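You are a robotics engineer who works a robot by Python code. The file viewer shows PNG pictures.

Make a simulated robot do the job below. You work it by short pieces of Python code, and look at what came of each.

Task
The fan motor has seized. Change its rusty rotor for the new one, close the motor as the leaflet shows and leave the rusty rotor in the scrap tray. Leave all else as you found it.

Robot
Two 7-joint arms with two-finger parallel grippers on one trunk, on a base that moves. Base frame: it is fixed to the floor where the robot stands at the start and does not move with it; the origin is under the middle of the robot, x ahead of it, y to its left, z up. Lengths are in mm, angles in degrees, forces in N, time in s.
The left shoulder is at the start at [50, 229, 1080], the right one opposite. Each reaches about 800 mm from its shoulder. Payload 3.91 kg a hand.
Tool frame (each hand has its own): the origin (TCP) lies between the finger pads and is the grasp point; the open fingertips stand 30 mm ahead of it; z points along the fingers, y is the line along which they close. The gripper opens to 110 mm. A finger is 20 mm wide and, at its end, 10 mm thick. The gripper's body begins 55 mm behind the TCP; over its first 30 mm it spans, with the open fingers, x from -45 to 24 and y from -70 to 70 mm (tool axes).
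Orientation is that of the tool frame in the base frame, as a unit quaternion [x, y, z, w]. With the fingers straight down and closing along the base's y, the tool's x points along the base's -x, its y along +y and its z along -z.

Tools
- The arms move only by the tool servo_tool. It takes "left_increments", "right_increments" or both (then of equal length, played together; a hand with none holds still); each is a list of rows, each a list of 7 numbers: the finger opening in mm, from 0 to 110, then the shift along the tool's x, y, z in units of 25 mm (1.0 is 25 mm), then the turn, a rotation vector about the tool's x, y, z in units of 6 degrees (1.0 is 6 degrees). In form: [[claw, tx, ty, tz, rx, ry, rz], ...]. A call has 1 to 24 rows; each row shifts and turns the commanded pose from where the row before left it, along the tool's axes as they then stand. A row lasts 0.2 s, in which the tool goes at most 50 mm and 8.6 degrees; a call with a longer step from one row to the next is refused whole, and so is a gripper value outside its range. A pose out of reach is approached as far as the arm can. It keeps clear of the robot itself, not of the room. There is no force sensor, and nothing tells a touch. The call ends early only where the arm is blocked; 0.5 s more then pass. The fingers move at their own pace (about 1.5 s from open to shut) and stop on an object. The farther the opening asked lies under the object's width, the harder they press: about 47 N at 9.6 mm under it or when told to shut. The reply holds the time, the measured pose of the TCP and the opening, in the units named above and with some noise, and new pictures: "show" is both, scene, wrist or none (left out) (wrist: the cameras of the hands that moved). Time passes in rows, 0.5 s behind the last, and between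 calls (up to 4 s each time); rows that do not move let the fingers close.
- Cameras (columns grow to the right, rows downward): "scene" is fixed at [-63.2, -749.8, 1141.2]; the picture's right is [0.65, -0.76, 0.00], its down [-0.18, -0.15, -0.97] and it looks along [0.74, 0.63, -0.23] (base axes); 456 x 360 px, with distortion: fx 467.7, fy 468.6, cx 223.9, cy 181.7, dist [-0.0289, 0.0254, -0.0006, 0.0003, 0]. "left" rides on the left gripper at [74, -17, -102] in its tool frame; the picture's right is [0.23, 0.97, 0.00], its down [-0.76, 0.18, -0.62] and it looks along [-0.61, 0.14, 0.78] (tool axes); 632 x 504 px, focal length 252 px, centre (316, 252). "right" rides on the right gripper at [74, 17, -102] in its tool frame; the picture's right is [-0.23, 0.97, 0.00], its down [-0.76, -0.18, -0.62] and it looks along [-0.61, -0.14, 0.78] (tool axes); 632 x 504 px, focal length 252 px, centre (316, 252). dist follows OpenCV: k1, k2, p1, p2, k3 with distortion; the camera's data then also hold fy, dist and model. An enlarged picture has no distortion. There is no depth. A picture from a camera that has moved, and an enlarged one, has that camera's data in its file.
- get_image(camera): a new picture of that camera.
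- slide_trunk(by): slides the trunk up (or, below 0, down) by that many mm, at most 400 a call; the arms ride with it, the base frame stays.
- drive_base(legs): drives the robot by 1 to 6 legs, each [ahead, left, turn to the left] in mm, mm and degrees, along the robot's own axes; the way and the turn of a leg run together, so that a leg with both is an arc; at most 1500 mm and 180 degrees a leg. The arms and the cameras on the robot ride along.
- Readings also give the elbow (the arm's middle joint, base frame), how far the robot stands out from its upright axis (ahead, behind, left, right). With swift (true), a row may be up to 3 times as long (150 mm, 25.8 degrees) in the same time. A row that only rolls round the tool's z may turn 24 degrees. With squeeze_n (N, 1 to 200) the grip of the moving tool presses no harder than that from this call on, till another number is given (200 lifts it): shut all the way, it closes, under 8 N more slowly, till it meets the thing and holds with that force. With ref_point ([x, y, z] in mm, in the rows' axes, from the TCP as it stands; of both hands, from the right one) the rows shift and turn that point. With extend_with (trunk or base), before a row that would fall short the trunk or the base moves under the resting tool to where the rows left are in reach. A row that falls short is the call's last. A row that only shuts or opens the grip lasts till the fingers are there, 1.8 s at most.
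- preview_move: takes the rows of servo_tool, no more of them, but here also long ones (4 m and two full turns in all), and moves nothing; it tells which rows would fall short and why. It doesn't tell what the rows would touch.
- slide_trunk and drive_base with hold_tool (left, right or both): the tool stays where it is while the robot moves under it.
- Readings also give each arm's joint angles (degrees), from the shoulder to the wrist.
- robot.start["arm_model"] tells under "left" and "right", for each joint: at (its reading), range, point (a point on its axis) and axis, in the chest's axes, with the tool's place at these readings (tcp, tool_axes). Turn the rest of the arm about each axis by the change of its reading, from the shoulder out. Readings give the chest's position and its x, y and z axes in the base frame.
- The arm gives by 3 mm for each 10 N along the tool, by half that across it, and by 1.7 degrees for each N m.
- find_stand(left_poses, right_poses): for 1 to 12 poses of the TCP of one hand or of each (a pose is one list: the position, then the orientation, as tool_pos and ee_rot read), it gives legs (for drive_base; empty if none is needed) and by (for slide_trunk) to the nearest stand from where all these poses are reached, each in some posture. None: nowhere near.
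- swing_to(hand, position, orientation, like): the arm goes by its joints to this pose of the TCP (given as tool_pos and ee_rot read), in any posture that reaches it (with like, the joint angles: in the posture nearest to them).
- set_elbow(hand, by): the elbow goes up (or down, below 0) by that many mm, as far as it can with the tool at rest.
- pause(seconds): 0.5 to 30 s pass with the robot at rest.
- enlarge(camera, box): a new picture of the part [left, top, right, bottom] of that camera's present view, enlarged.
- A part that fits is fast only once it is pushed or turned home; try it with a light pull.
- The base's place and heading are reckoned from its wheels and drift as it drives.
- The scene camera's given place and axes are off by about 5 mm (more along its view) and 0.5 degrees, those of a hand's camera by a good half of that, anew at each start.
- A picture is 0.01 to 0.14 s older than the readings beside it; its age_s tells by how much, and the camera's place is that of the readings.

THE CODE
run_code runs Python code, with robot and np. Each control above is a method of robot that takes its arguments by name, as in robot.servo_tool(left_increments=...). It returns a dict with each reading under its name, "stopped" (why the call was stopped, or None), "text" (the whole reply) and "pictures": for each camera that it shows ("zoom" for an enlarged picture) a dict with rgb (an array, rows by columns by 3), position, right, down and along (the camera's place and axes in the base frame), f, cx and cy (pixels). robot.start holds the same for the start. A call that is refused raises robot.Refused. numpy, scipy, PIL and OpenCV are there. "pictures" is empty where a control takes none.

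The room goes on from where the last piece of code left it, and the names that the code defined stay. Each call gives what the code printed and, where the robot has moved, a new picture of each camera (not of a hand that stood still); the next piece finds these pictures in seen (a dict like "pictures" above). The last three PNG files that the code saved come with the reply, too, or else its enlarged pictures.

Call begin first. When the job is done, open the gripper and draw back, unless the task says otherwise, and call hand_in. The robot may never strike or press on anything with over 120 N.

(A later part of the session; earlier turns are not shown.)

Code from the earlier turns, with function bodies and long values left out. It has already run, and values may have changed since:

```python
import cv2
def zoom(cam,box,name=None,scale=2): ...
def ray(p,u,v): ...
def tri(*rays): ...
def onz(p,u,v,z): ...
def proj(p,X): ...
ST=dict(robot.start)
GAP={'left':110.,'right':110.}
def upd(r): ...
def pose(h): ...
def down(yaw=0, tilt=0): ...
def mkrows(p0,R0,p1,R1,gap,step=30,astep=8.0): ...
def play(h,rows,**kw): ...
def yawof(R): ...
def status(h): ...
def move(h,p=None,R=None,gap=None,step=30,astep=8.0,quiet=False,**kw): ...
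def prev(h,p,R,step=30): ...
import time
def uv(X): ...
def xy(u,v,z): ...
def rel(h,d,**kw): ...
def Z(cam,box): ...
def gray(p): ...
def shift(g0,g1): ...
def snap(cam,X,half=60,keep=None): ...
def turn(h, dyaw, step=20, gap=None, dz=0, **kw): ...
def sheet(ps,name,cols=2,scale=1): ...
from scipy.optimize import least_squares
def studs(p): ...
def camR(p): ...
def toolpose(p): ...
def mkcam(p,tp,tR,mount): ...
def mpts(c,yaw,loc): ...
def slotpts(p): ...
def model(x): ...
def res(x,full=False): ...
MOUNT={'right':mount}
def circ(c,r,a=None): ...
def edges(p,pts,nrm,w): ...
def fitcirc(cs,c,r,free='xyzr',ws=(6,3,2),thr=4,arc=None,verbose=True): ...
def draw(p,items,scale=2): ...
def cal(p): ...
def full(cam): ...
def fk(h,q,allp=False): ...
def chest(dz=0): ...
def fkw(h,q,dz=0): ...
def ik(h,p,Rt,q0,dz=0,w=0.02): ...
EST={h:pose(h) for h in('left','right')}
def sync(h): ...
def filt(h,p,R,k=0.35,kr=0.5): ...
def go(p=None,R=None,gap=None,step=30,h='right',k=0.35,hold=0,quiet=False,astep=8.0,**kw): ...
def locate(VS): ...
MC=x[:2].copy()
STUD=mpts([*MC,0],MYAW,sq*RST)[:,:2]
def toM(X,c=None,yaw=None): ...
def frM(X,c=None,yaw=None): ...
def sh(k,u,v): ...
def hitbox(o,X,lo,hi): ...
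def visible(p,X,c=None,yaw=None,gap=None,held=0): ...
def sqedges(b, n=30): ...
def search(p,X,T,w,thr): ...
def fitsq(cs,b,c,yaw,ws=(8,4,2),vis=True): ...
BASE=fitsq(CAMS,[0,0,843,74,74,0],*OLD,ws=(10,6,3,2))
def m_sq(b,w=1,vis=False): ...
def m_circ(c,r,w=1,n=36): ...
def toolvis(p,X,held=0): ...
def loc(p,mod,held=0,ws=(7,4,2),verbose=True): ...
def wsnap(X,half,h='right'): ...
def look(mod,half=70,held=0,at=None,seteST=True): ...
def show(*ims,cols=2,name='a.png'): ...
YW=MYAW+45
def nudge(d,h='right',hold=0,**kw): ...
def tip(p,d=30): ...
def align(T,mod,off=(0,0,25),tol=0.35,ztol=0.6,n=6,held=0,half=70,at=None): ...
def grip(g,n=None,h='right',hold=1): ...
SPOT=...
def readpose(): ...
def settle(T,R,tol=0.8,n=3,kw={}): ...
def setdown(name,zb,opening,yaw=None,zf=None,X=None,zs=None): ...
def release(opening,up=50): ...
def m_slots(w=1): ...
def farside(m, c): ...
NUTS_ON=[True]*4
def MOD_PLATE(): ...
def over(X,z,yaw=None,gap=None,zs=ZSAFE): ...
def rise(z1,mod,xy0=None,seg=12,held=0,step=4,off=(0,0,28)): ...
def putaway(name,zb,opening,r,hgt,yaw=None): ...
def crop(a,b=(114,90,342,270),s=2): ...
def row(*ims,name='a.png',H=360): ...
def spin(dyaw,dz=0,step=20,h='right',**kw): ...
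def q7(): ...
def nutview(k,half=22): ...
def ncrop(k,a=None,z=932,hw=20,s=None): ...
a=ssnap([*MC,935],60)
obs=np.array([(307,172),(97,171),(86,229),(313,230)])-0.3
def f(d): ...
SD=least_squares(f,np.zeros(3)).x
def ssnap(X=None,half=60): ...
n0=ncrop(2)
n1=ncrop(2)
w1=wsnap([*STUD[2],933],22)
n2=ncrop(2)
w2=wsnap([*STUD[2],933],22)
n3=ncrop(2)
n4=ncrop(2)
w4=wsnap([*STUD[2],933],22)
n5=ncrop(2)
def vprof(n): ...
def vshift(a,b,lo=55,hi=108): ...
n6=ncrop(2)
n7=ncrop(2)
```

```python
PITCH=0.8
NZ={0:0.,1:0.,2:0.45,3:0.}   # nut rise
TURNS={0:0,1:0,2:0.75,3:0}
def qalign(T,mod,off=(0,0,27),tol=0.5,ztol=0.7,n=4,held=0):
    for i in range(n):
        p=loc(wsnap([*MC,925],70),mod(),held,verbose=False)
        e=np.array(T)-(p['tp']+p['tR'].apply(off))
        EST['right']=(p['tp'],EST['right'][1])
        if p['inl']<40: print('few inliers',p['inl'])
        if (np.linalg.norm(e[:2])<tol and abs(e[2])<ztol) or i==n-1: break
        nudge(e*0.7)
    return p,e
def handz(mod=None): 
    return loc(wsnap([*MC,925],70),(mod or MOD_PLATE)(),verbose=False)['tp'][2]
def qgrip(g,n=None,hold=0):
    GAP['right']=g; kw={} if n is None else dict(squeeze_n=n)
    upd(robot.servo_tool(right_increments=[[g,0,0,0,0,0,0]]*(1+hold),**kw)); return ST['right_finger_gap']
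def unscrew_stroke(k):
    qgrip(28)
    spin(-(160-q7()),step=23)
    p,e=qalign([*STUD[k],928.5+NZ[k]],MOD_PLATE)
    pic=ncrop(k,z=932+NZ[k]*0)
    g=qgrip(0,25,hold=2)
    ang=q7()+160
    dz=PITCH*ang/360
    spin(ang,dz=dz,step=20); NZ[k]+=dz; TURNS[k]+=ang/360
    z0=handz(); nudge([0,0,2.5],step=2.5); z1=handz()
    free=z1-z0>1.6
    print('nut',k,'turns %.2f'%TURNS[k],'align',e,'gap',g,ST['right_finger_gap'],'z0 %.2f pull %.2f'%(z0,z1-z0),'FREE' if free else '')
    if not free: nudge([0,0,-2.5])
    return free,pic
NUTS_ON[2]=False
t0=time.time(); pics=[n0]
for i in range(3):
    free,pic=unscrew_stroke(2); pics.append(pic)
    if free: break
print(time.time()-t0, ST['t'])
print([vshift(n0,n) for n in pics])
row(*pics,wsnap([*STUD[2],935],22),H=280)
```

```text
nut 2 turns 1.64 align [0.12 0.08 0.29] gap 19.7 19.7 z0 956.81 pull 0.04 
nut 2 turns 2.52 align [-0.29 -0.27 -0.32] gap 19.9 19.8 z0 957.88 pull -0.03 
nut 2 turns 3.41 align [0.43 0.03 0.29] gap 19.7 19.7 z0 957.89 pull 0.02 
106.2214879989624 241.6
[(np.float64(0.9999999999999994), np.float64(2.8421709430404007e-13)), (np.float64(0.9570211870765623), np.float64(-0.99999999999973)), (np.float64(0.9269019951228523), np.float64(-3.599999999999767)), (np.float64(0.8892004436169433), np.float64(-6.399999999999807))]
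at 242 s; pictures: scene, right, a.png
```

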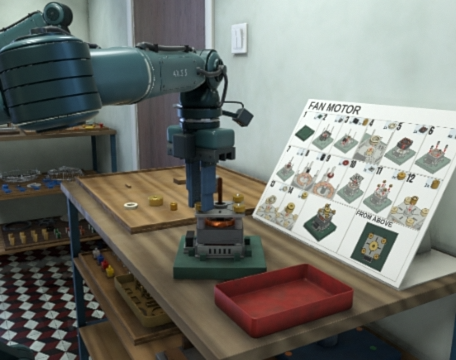

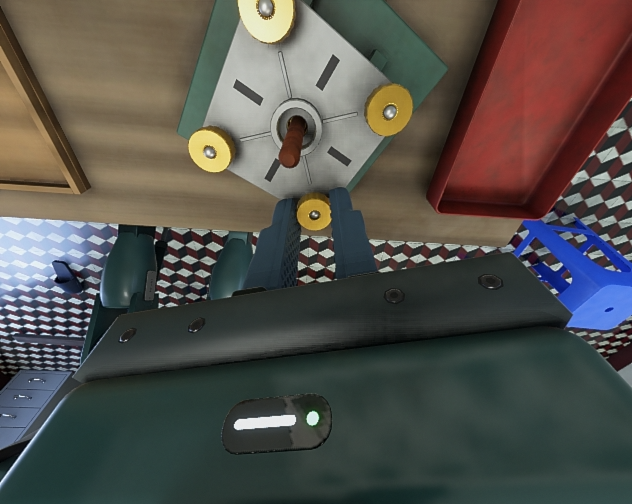

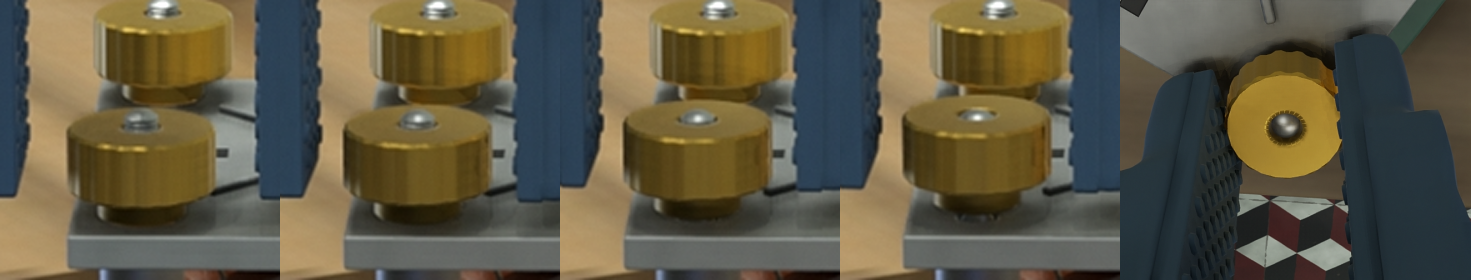

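```python
t0=time.time(); pics=[]
for i in range(6):
    free,pic=unscrew_stroke(2); pics.append(pic)
    if free: break
print(time.time()-t0,NZ)
row(*pics[-3:],wsnap([*STUD[2],938],22),H=280)
```

```text
nut 2 turns 4.29 align [ 0.52 -0.14 -0.47] gap 19.8 19.7 z0 959.27 pull 2.18 FREE
40.69401168823242 {0: 0.0, 1: 0.0, 2: 3.2815555555555562, 3: 0.0}
at 252 s; pictures: scene, right, a.png
```

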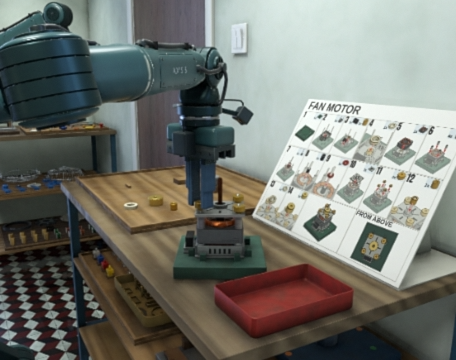

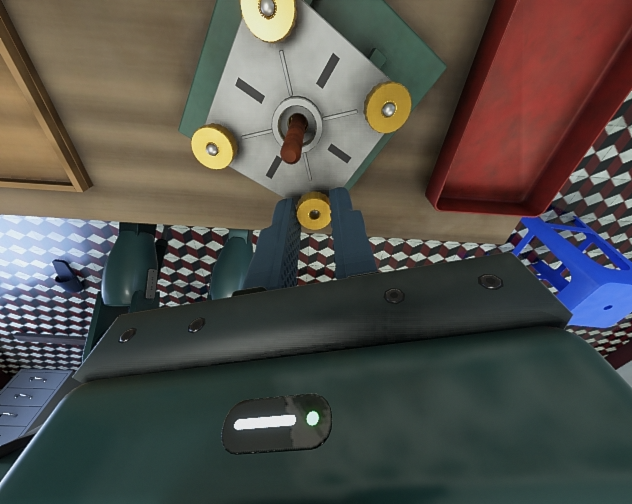

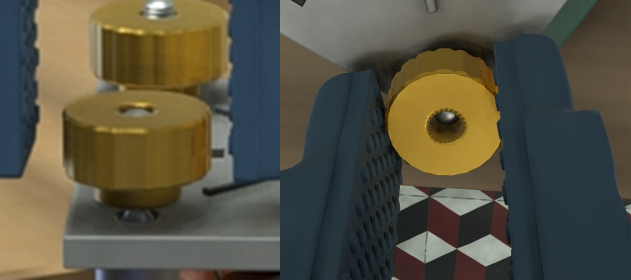

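```python
p=rise(980,MOD_PLATE,xy0=STUD[2],held=11,seg=6,step=3)
nudge([0,0,35],step=15)
def toyaw(y):
    # roll to the yaw y by the way that keeps joint 7 in range
    d=(y-yawof(EST['right'][1])+180)%360-180
    if q7()-d>165: d+=360
    if q7()-d<-165: d-=360
    if abs(d)>0.5: spin(d,step=22)
toyaw(YW); status('right')
p=look(MOD_PLATE(),held=11)
def inhand(r,ztop,free='xy',arc=(80,280),half=22,ws=(14,8,4,2)):
    """top circle of the held part, in the tool frame"""
    w=wsnap(EST['right'][0]+[0,0,-ztop],half)
    c=w['tp']+w['tR'].apply([0,0,ztop])
    rr=fitcirc([w],c,r,free=free,ws=ws,arc=arc,verbose=False)
    t=w['tR'].inv().apply(rr[:3]-w['tp']); print('in hand top',t,'r %.2f'%rr[3])
    return t,draw(w,[rr],1)
t,im=inhand(10.0,22,'xyz')
row(crop(ssnap(tip(p),30)),ncrop(2),im,H=300)
```

```text
z 961.4 xy err [ 0.62 -0.32] inl 207 gap 19.7
 z 967.5 xy err [ 0.66 -0.44] inl 210 gap 19.7
 z 972.9 xy err [-0.36 -0.19] inl 212 gap 19.7
 z 978.8 xy err [-0.35 -0.22] inl 214 gap 19.7
right pos [ 471.3 -248.  1014.8] yaw 39.8 z [-0.004, -0.001, -1.0] gap 19.7 q [123.7, 59.3, -111.2, 98.9, 107.6, -95.9, -23.6] t 257.9
loc tp [ 472.17 -248.87 1014.64] vs reading [ 0.38 -1.05 -0.11] inl 99 / 107 tilt [-0.13  0.22]
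in hand top [-0.08 -0.17 22.69] r 10.00
at 258 s; pictures: scene, right, a.png
```

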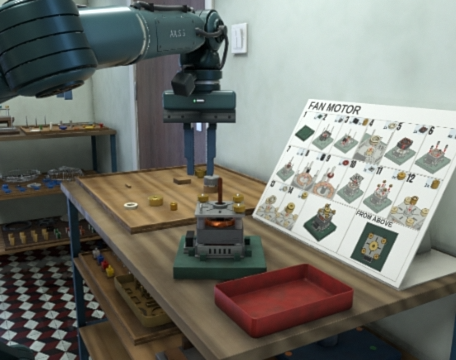

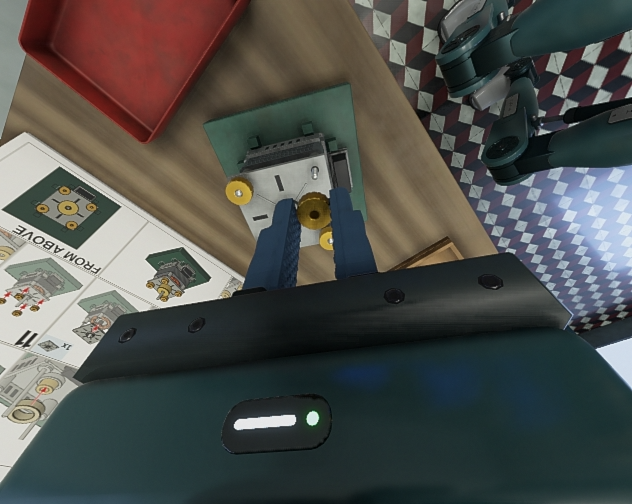

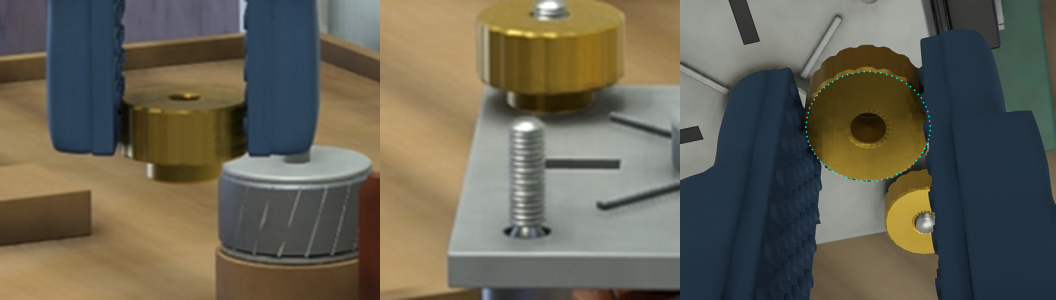

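```python
a,a2,c=putaway('n0',34.9,31,10.0,12.5)
row(crop(a),crop(a2),c,H=280)
```

```text
settled [690.66 -45.7  876.07] err [-1.03  0.56 -0.27]
down at [692.18 -45.32 863.44] want z 863.8
gap 30.8 pos [692.5 -44.8 863.2]
circle [692.5  -45.94 841.4   10.  ] n 56 inl 0.75
at 268 s; pictures: scene, right, a.png
```

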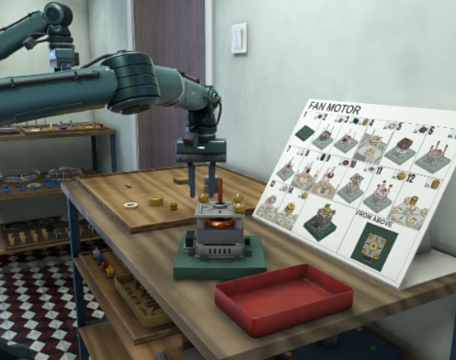

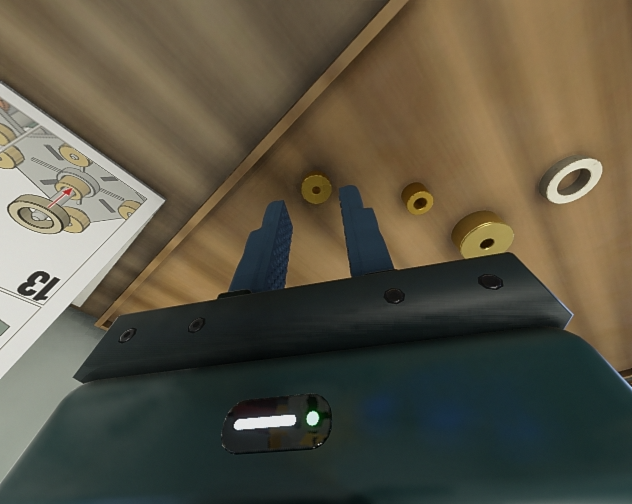

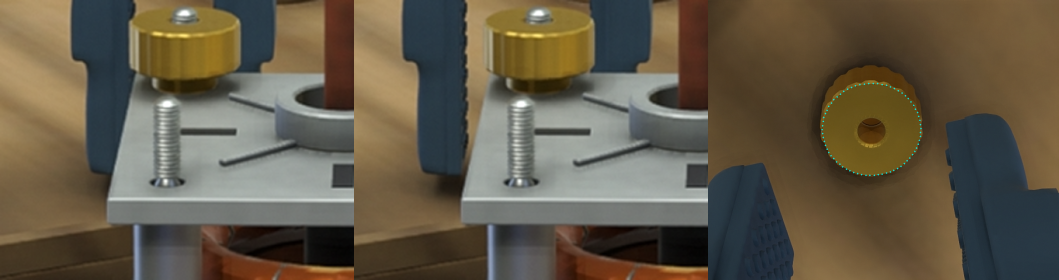

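```python
def tonut(k):
    over(STUD[k],1010,gap=32)
    p=look(MOD_PLATE())
    go([*STUD[k],972],down(YW),step=12,k=0,quiet=True)
    p,e=qalign([*STUD[k],945],MOD_PLATE,tol=0.9,ztol=2); print(e)
    nudge([0,0,955.5-EST['right'][0][2]],step=6)
    p,e=qalign([*STUD[k],928.5],MOD_PLATE,tol=0.9); print(e)
k=0; NUTS_ON[k]=False
tonut(k); pics=[]
for i in range(6):
    free,pic=unscrew_stroke(k); pics.append(pic)
    if free: break
row(pics[0],pics[-1],wsnap([*STUD[k],938],22),H=280)
```

```text
loc tp [ 561.74 -257.54 1009.96] vs reading [ 0.43 -0.5  -0.72] inl 211 / 247 tilt [-0.03  0.08]
[ 0.4  -0.02 -0.61]
[ 0.31  0.04 -0.47]
nut 0 turns 0.88 align [-0.24 -0.36  0.29] gap 19.8 19.8 z0 956.01 pull 0.13 
nut 0 turns 1.76 align [ 0.11 -0.18  0.35] gap 20.0 19.9 z0 956.42 pull -0.04 
few inliers 39
nut 0 turns 2.64 align [-0.06  0.2   0.52] gap 19.4 19.4 z0 957.28 pull 0.24 
nut 0 turns 3.52 align [-0.3  -0.41  0.04] gap 20.1 20.1 z0 958.63 pull -0.15 
nut 0 turns 4.40 align [ 0.31  0.24 -0.3 ] gap 19.5 19.5 z0 959.26 pull 0.16 
nut 0 turns 5.28 align [-0.53 -0.92  0.57] gap 19.9 19.9 z0 958.72 pull 2.73 FREE
at 336 s; pictures: scene, right, a.png
```

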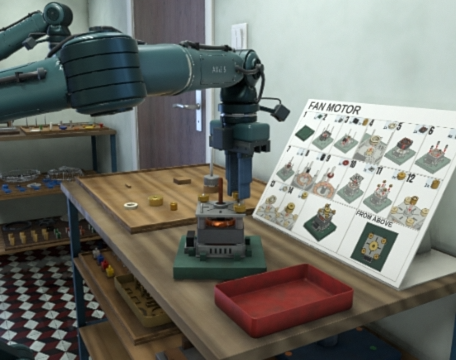

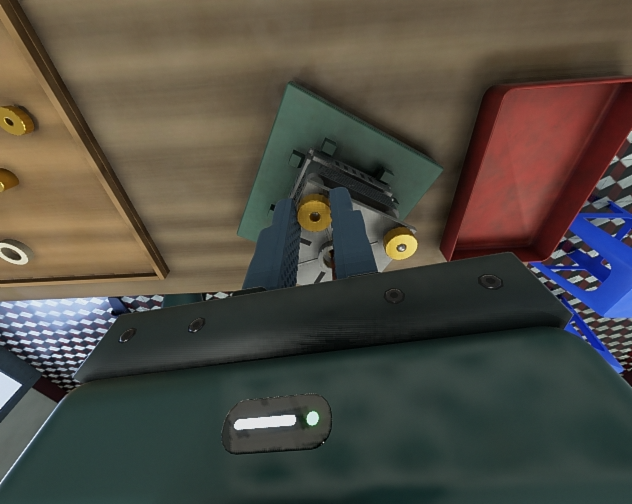

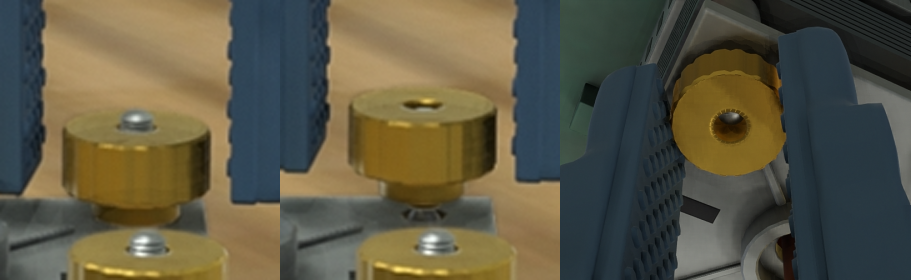

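```python
def nutaway(k,name):
    p=rise(980,MOD_PLATE,xy0=STUD[k],held=11,seg=7,step=3)
    nudge([0,0,40],step=15)
    toyaw(YW)
    t,im=inhand(10.0,22,'xyz')
    s_=crop(ssnap(tip(cal(full('right'))),30))
    assert abs(t[2]-22.3)<2 and abs(ST['right_finger_gap']-19.8)<1
    a,a2,c=putaway(name,(t[2]+12.3+35)/2,31,10.0,12.5)
    row(s_,im,crop(a2),c,H=260)
nutaway(0,'n1')
```

```text
z 961.2 xy err [-0.83 -0.34] inl 19 gap 19.9
 z 968.0 xy err [-1.19 -0.49] inl 22 gap 19.9
 z 975.1 xy err [0.58 0.34] inl 54 gap 19.9
 z 979.9 xy err [0.72 0.27] inl 62 gap 19.9
in hand top [-1.28 -0.24 22.26] r 10.00
settled [648.66 -27.93 876.24] err [-1.04 -1.08 -0.56]
down at [649.54 -27.48 862.19] want z 863.6804895723392
gap 30.9 pos [649.5 -27.6 862.5]
circle [649.95 -28.46 841.4   10.  ] n 59 inl 0.83
at 350 s; pictures: scene, right, a.png
```

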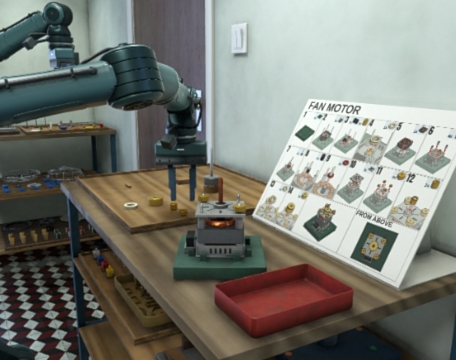

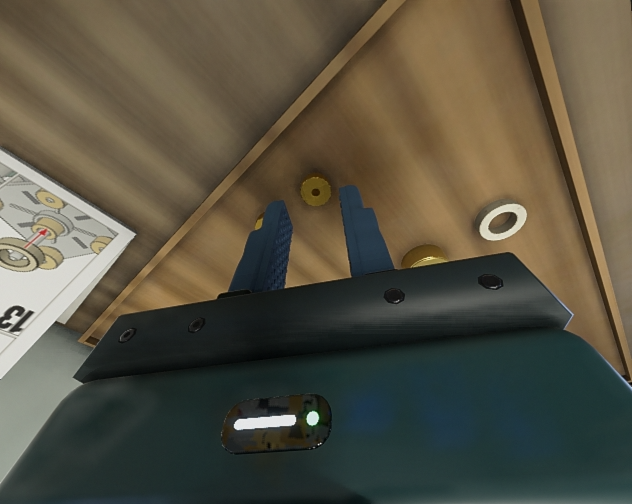

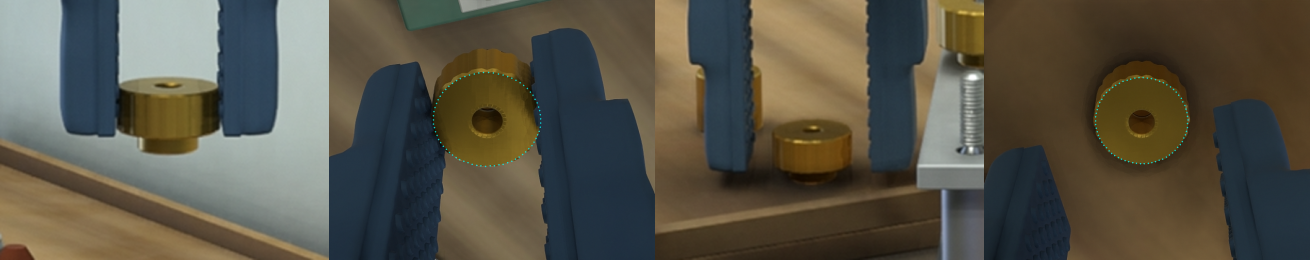

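```python
def MODN(k):
    return lambda: MOD_PLATE()+[farside(m_circ([*STUD[k],933.5+NZ[k]],10.0,n=72),STUD[k])]
def unscrew_stroke(k,test=True):
    qgrip(28)
    spin(-(160-q7()),step=23)
    p,e=qalign([*STUD[k],928.5+NZ[k]],MODN(k))
    pic=ncrop(k)
    g=qgrip(0,25,hold=2)
    ang=q7()+160
    dz=PITCH*ang/360
    spin(ang,dz=dz,step=20); NZ[k]+=dz; TURNS[k]+=ang/360
    free=False; z0=z1=0
    if test:
        z0=handz(); nudge([0,0,2.5],step=2.5); z1=handz()
        free=z1-z0>1.6
        if not free: nudge([0,0,-2.5])
    print('nut',k,'turns %.2f'%TURNS[k],'align',e,p['inl'],'gap',g,ST['right_finger_gap'],'z0 %.2f pull %.2f'%(z0,z1-z0),'FREE' if free else '')
    return free,pic
k=1; NUTS_ON[k]=False
tonut(k); pics=[]
for i in range(7):
    free,pic=unscrew_stroke(k,test=i>=2); pics.append(pic)
    if free: break
row(pics[0],pics[-1],wsnap([*STUD[k],938],22),H=240)
```

```text
loc tp [ 519.   -210.09 1007.76] vs reading [-0.7   0.42 -0.58] inl 175 / 196 tilt [0.12 0.09]
[-0.25 -0.16 -0.85]
[-0.24 -0.42  0.42]
nut 1 turns 0.88 align [ 0.24  0.34 -0.25] 128 gap 20.2 19.3 z0 0.00 pull 0.00 
nut 1 turns 1.76 align [0.06 0.03 0.22] 129 gap 20.0 20.0 z0 0.00 pull 0.00 
nut 1 turns 2.65 align [-0.15 -0.16  0.5 ] 130 gap 19.5 19.5 z0 957.02 pull 0.02 
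nut 1 turns 3.53 align [-0.04  0.44  0.17] 131 gap 20.0 20.0 z0 957.99 pull 0.05 
nut 1 turns 4.41 align [-0.2  -0.32 -0.69] 132 gap 19.7 19.7 z0 959.32 pull 1.82 FREE
at 406 s; pictures: scene, right, a.png
```

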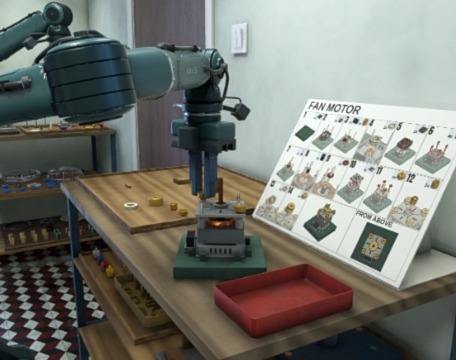

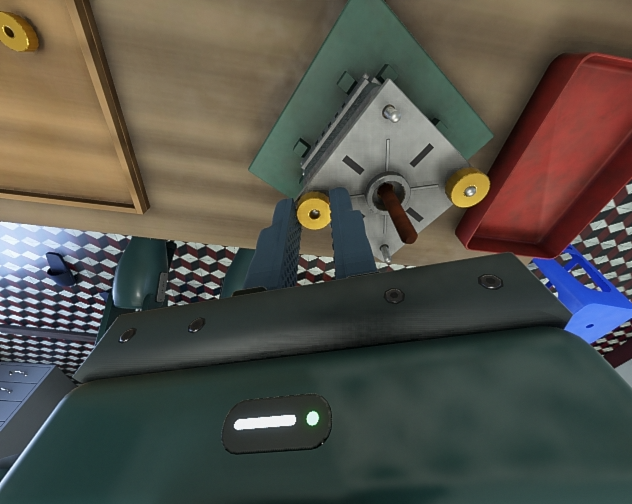

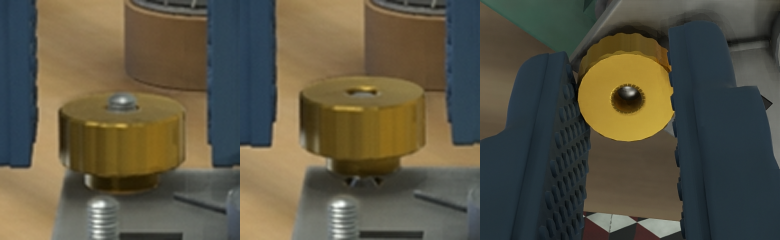

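```python
nutaway(1,'n2')
```

```text
z 961.2 xy err [ 0.1  -0.21] inl 122 gap 19.7
 z 968.1 xy err [ 0.04 -0.06] inl 126 gap 19.7
 z 975.4 xy err [0.11 0.16] inl 138 gap 19.7
 z 980.1 xy err [-0.82 -0.6 ] inl 136 gap 19.7
in hand top [ 0.01 -0.07 22.7 ] r 10.00
settled [606.05 -12.31 875.11] err [-0.45 -0.57  0.79]
down at [605.62 -12.75 863.46] want z 863.9019800032157
gap 30.4 pos [605.9 -12.9 864.2]
circle [606.52 -12.56 841.4   10.  ] n 58 inl 0.91
at 421 s; pictures: scene, right, a.png
```

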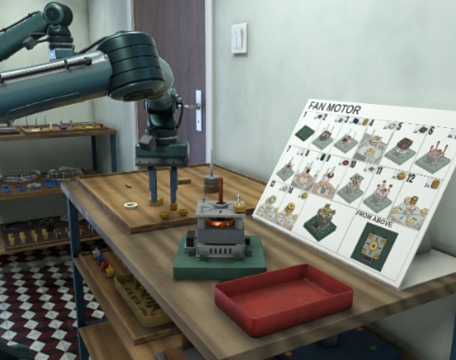

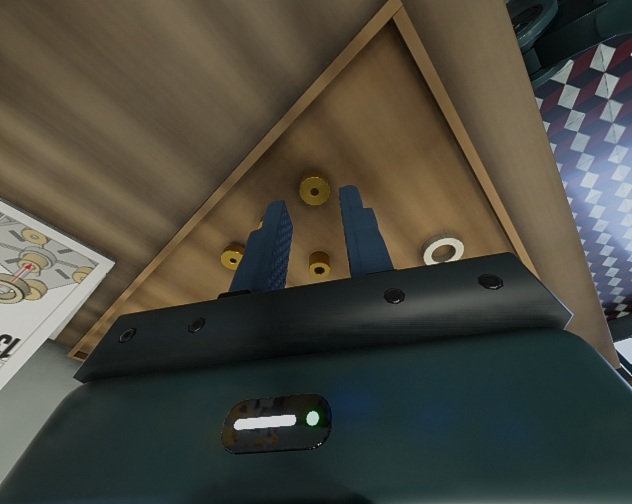

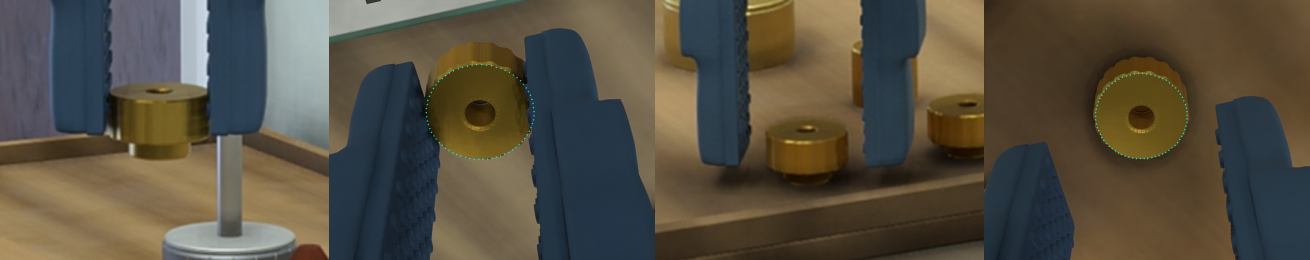

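```python
k=3; NUTS_ON[k]=False
tonut(k); pics=[]
for i in range(7):
    free,pic=unscrew_stroke(k,test=i>=2); pics.append(pic)
    if free: break
row(pics[0],pics[-1],wsnap([*STUD[k],938],22),H=240)
```

```text
loc tp [ 512.02 -295.7  1009.68] vs reading [-0.94  0.55  0.33] inl 155 / 170 tilt [-0.12  0.07]
[-0.15  0.16 -0.3 ]
[ 0.18  0.18 -0.45]
nut 3 turns 0.89 align [-0.52 -0.19 -0.29] 160 gap 19.7 19.7 z0 0.00 pull 0.00 
nut 3 turns 1.77 align [-0.17  0.12 -0.26] 159 gap 19.9 19.9 z0 0.00 pull 0.00 
nut 3 turns 2.65 align [ 0.14  0.02 -0.13] 164 gap 19.8 19.7 z0 956.87 pull -0.26 
nut 3 turns 3.54 align [0.1  0.21 0.43] 164 gap 19.9 19.9 z0 958.06 pull 0.05 
nut 3 turns 4.42 align [0.   0.29 0.54] 161 gap 20.0 20.0 z0 958.02 pull 0.69 
nut 3 turns 5.30 align [0.17 0.07 0.51] 146 gap 19.6 19.6 z0 958.45 pull 1.86 FREE
at 489 s; pictures: scene, right, a.png
```

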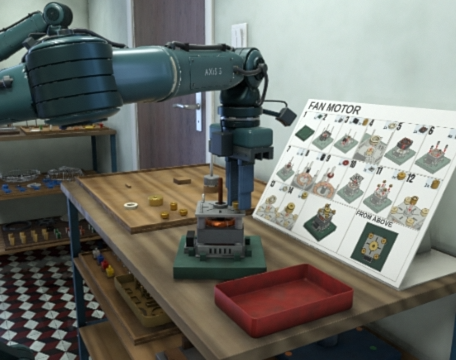

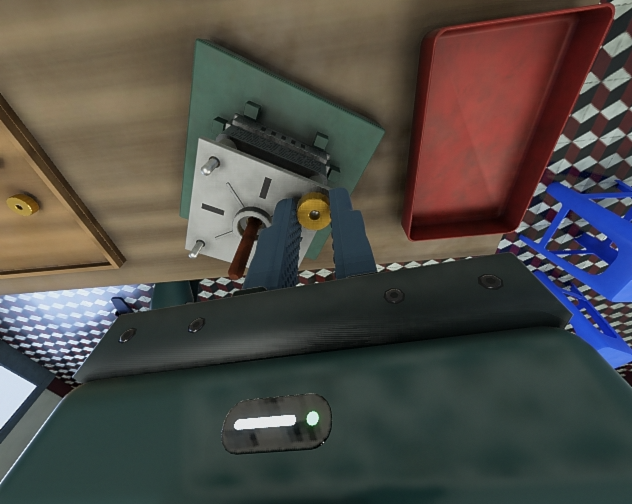

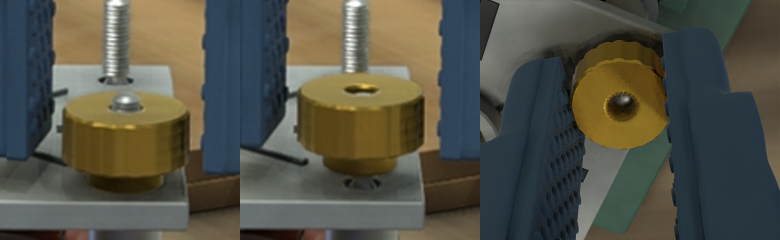

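```python
nutaway(3,'n3')
```

```text
z 960.3 xy err [ 0.36 -0.34] inl 91 gap 19.6
 z 967.7 xy err [ 0.5  -0.53] inl 87 gap 19.6
 z 974.6 xy err [0.14 0.15] inl 101 gap 19.6
 z 980.1 xy err [-0.51  0.92] inl 101 gap 19.6
in hand top [-0.33 -0.2  22.5 ] r 10.00
settled [562.45   3.53 875.18] err [ 1.14 -0.29  0.62]
down at [562.33   2.73 865.07] want z 863.798921579976
gap 30.7 pos [562.8   2.9 865.6]
circle [562.7    3.24 841.4   10.  ] n 60 inl 0.88
at 505 s; pictures: scene, right, a.png
```

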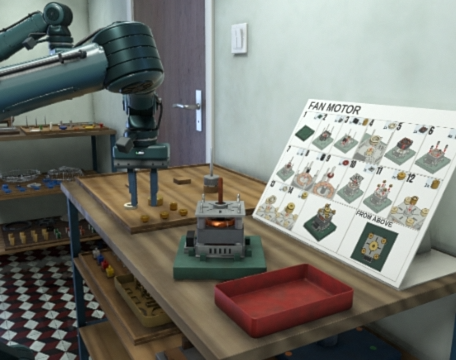

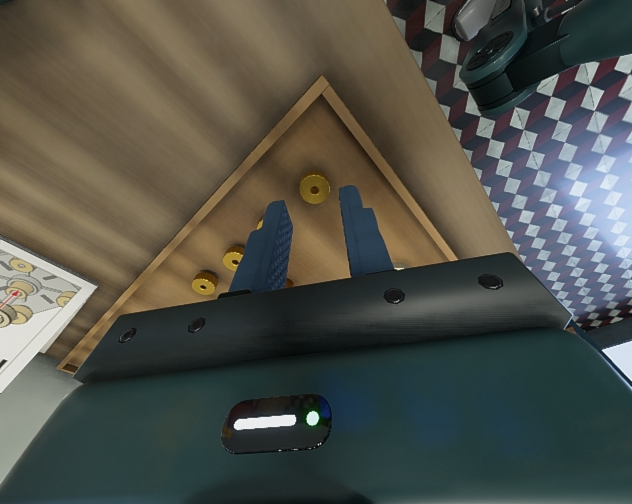

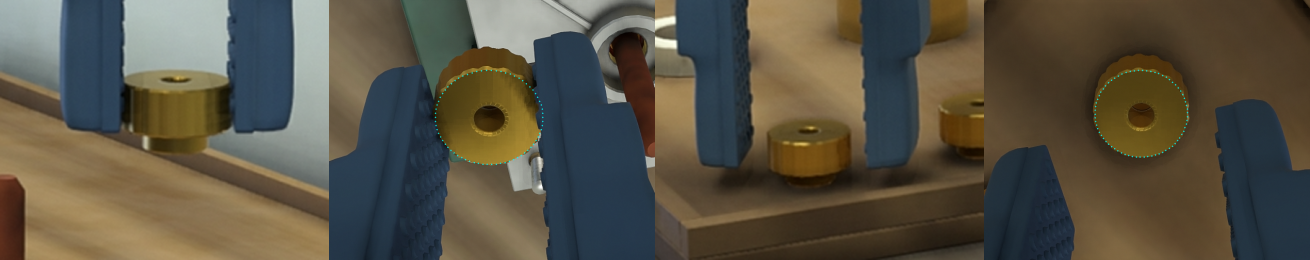

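```python
over(MC,1015,gap=96)
p1=look(MOD_PLATE())
go([*MC,965],down(YW),step=12,k=0,quiet=True)
p,e=qalign([*MC,937],MOD_PLATE,off=(0,0,28),tol=0.8,ztol=2);print(e)
nudge([0,0,946.7-EST['right'][0][2]],step=6)
p,e=qalign([*MC,918.7],MOD_PLATE,off=(0,0,28),tol=0.45,ztol=0.4,n=6);print(e,p['inl'],yawof(p['tR'])-YW,(p['tR']*down(yawof(p['tR'])).inv()).as_rotvec(degrees=True)[:2])
row(draw(p1,[m[0] for m in MOD_PLATE()],1),ssnap([*MC,920]),H=440)
```

```text
loc tp [ 515.64 -252.74 1014.31] vs reading [-0.91  0.28 -0.55] inl 190 / 194 tilt [-0.05 -0.14]
[0.39 0.47 0.12]
[ 0.05 -0.07 -0.25] 167 0.3040484445389424 [0.06 0.22]
at 514 s; pictures: scene, right, a.png
```

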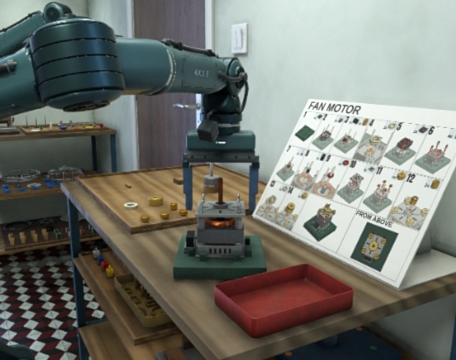

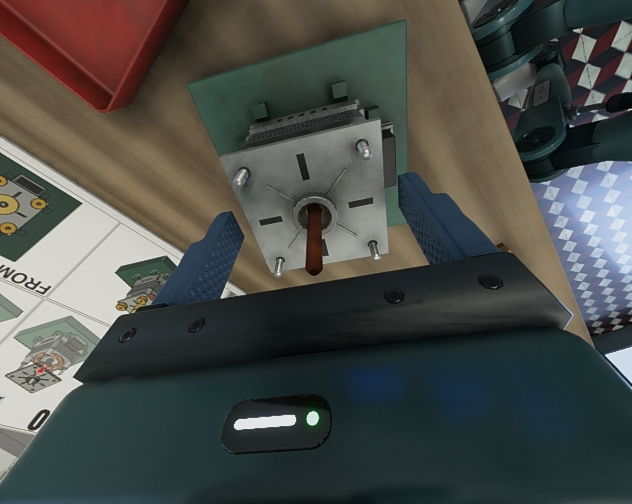

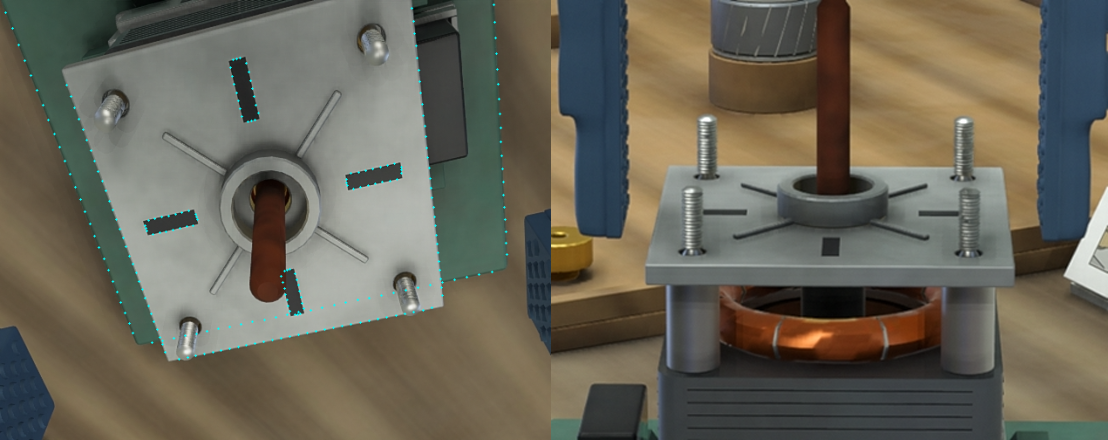

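```python
def MOD_BASE(): return [m_sq(BASE,1.0,True)]
nudge([0,0,-0.4])
grip(0,20,hold=3)
p0=look(MOD_PLATE()); ZG=p0['tp'][2]
PL_T=(p0['tR'].inv().apply(np.array([*MC,920.5])-p0['tp']),yawof(p0['tR'])-YW); print('plate in hand',PL_T)
pb=look(MOD_BASE(),half=90,seteST=False)
nudge([0,0,4],step=2); a=ssnap([*MC,925])
pb=look(MOD_BASE(),half=90,held=42,seteST=False)
nudge([0,0,6],step=2); b=ssnap([*MC,925])
pb=look(MOD_BASE(),half=90,held=42,seteST=False)
row(a,b,draw(pb,[m[0] for m in MOD_BASE()],1))
```

```text
gap 81.8 pos [ 516.2 -253.2  948.2]
loc tp [ 516.58 -252.77  947.14] vs reading [ 0.14  0.79 -0.67] inl 144 / 156 tilt [0.13 0.21]
plate in hand (array([ 0.64, -0.07, 26.64]), np.float64(0.23912067305893459))
loc tp [ 515.94 -252.97  947.65] vs reading [-0.5   0.59 -0.16] inl 19 / 19 tilt [0.16 0.23]
loc tp [ 515.98 -252.63  950.06] vs reading [-0.27  0.32  0.32] inl 19 / 19 tilt [0.14 0.2 ]
loc tp [ 516.11 -252.94  956.69] vs reading [-0.04  0.05  0.67] inl 21 / 21 tilt [0.17 0.16]
at 518 s; pictures: scene, right, a.png
```

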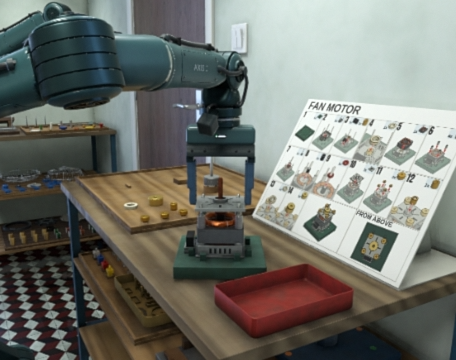

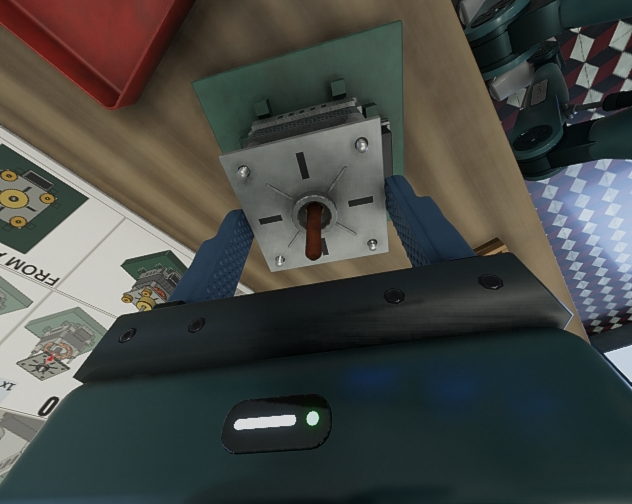

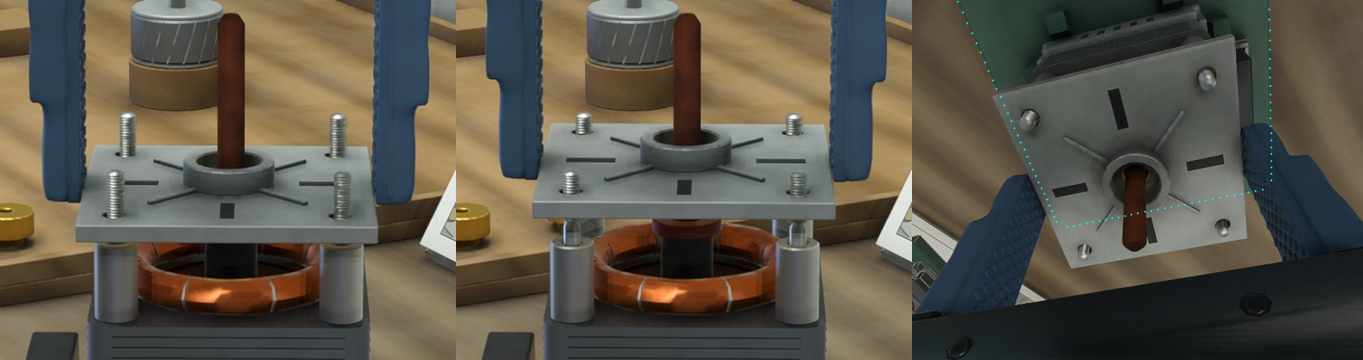

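```python
def rise(z1,mod,xy0=None,seg=12,held=0,step=4,off=(0,0,28),at=None,half=70):
    xy0=MC if xy0 is None else xy0
    for i in range(30):
        p=loc(wsnap([*MC,925] if at is None else at,half),mod(),held,verbose=False); q=p['tp']+p['tR'].apply(off)
        EST['right']=(p['tp'],EST['right'][1])
        e=xy0-q[:2]; dz=z1-p['tp'][2]
        print(' z %.1f'%p['tp'][2],'xy err',e,'inl',p['inl'],'gap',ST['right_finger_gap'])
        if abs(dz)<1.2: return p
        nudge([*(e*0.6),np.clip(dz,-seg,seg)],step=step)
p=rise(1020,MOD_BASE,held=42,seg=9,step=3,off=PL_T[0],at=[*MC,860],half=125)
row(ssnap([*MC,950],70),draw(p,[m[0] for m in MOD_BASE()],1),H=440)
```

```text
z 956.7 xy err [-0.04 -0.27] inl 44 gap 81.8
 z 965.9 xy err [ 0.39 -0.27] inl 43 gap 81.8
 z 975.0 xy err [ 0.39 -0.35] inl 47 gap 81.8
 z 984.5 xy err [ 0.1  -0.15] inl 48 gap 81.8
 z 993.7 xy err [-0.34 -0.41] inl 48 gap 81.8
 z 1002.6 xy err [-0.51 -0.19] inl 42 gap 81.8
 z 1010.8 xy err [0.65 1.47] inl 40 gap 81.8
 z 1019.8 xy err [-0.34 -0.24] inl 40 gap 81.8
at 526 s; pictures: scene, right, a.png
```

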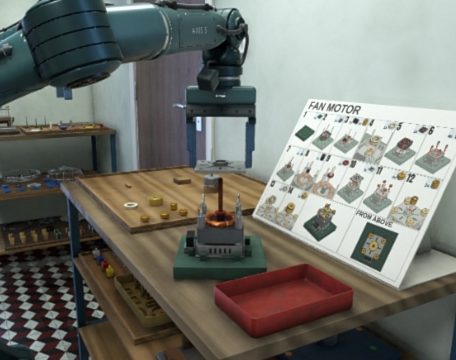

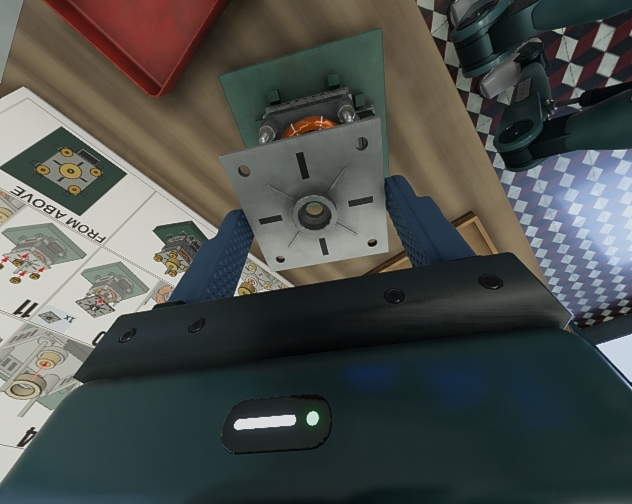

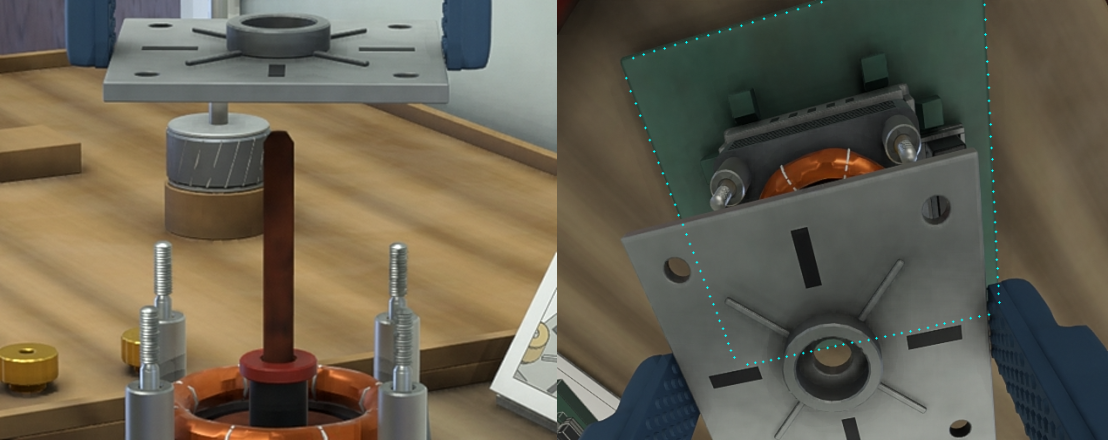

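```python
ZTAB=823.0
SPOT['plate']=(640,99)
go([*MC,1030],None,quiet=True)
X=xy(*SPOT['plate'],0)
go([X[0],X[1],1030],down(-21),step=25)
go([X[0],X[1],930],down(-21),step=20,hold=1)
w=cal(full('right'))
row(draw(w,[mpts([X[0],X[1],ZTAB],-21,[[a,b,0] for a in np.linspace(-41,41,9) for b in(-62,-41,41,62)])],1),H=504)
```

```text
go [ 632.97 -136.93 1030.  ] err [-1.47 -0.07  0.5 ] rot [ 0.34 -0.06  0.15] gap 81.8 q7 39.4
go [ 632.97 -136.93  930.  ] err [2.13 0.33 0.1 ] rot [-0.07  0.25  0.02] gap 81.8 q7 42.1
at 531 s; pictures: scene, right, a.png
```

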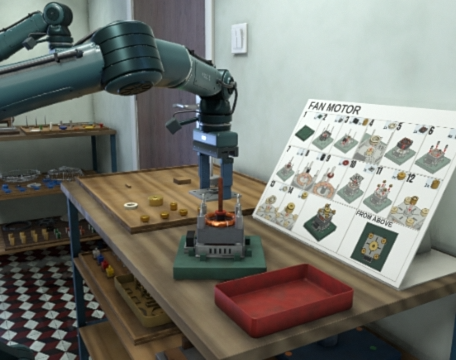

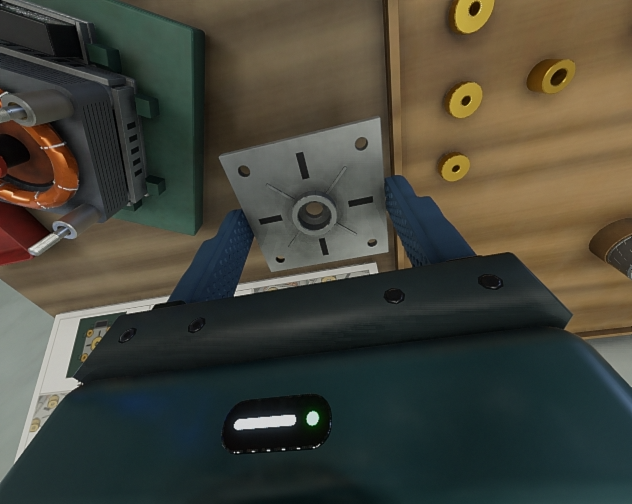

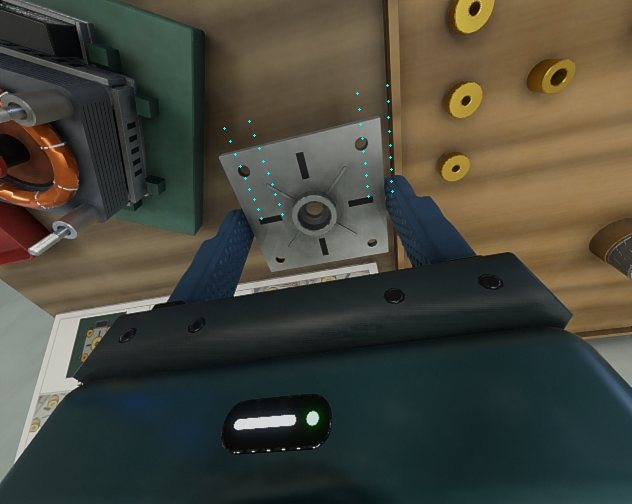

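```python
SPOT['plate']=(642,88)
a=setdown('plate',30.7,94,yaw=-21,zf=ZTAB-0.3)
w1=wsnap(tip(cal(full('right'))),60)
grip(94,hold=2)
w2=wsnap(tip(cal(full('right'))),60)
print(shift(gray(w1),gray(w2)))
nudge([0,0,14],step=5); nudge([0,0,30],step=15)
w3=wsnap(xy(*SPOT['plate'],ZTAB),70)
row(w1,w2,w3,H=330)
```

```text
settled [ 629.9  -148.97  863.8 ] err [1.   1.05 1.6 ]
down at [ 629.67 -148.68  853.66] want z 853.4000000000001
gap 93.9 pos [ 629.9 -147.2  853.3]
(array([-0.69, -6.69]), np.float32(0.98665607), np.float32(0.11219452))
at 537 s; pictures: scene, right, a.png
```

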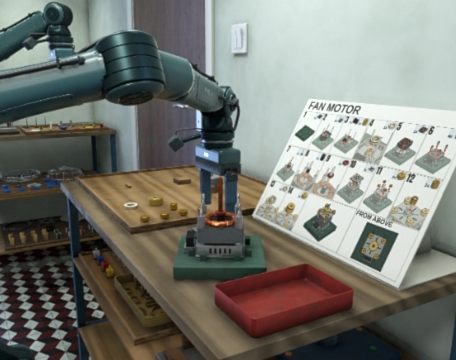

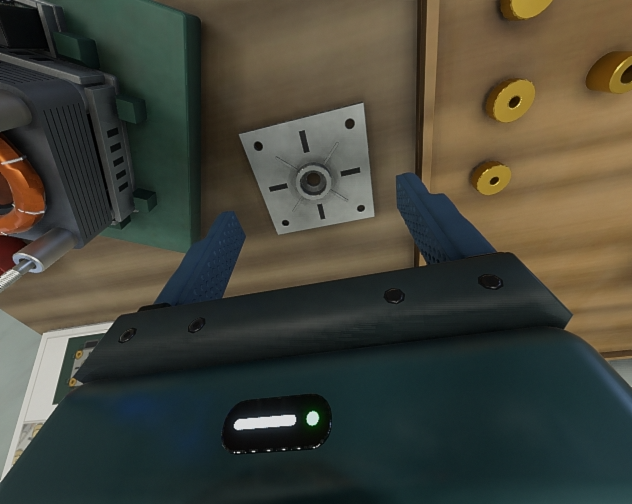

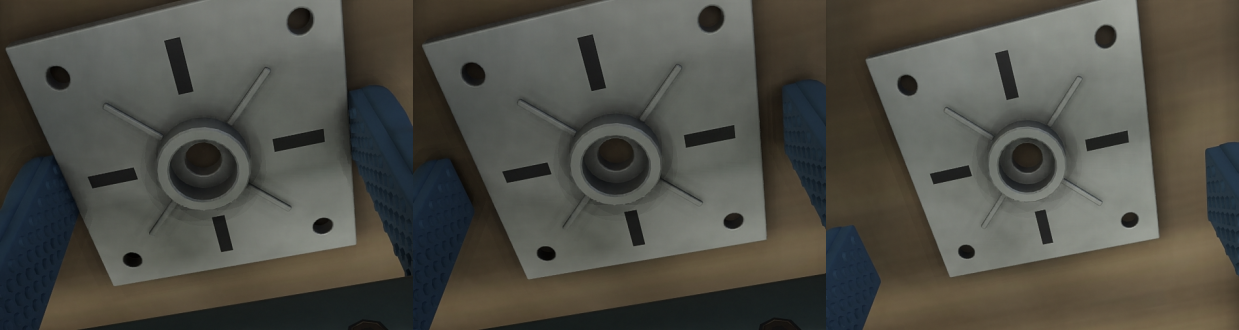

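```python
ZTAB=820.9
PLATE_AT=np.array([629.9,-148.2,ZTAB+4])
over(MC,1015,gap=60)
OV=[]
for yw in (YW,YW-90,YW-170,YW+90,YW):
    go([*MC,1015],down(yw) if abs(yw-yawof(EST['right'][1]))<170 else EST['right'][1],hold=1,quiet=True)
    toyaw(yw); upd(robot.pause(seconds=0.5))
    pw=loc(wsnap([*MC,860],120),MOD_BASE())
    z=snap('right',[*MC,910],58); q=mkcam(z,pw['tp'],pw['tR'],MOUNT['right']); q['tp'],q['tR'],q['gap']=pw['tp'],pw['tR'],60; OV.append(q)
sv=ssnap([*MC,920],50)
show(OV[0],OV[1],OV[2],cv2.resize(sv['rgb'],(632,499),interpolation=cv2.INTER_CUBIC))
```

```text
loc tp [ 517.13 -252.48 1015.25] vs reading [-0.04 -0.29  0.51] inl 67 / 69 tilt [-0.18  0.03]
loc tp [ 516.6  -253.4  1014.09] vs reading [0.48 0.27 0.25] inl 63 / 63 tilt [ 0.08 -0.43]
loc tp [ 515.63 -253.25 1015.28] vs reading [0.28 0.1  0.54] inl 63 / 63 tilt [-0.03 -0.18]
loc tp [ 516.59 -252.85 1015.86] vs reading [-0.43  0.33  0.27] inl 67 / 67 tilt [0.02 0.25]
loc tp [ 517.42 -252.36 1015.52] vs reading [0.22 0.14 0.19] inl 66 / 67 tilt [ 0.11 -0.08]
at 556 s; pictures: scene, right, a.png
```

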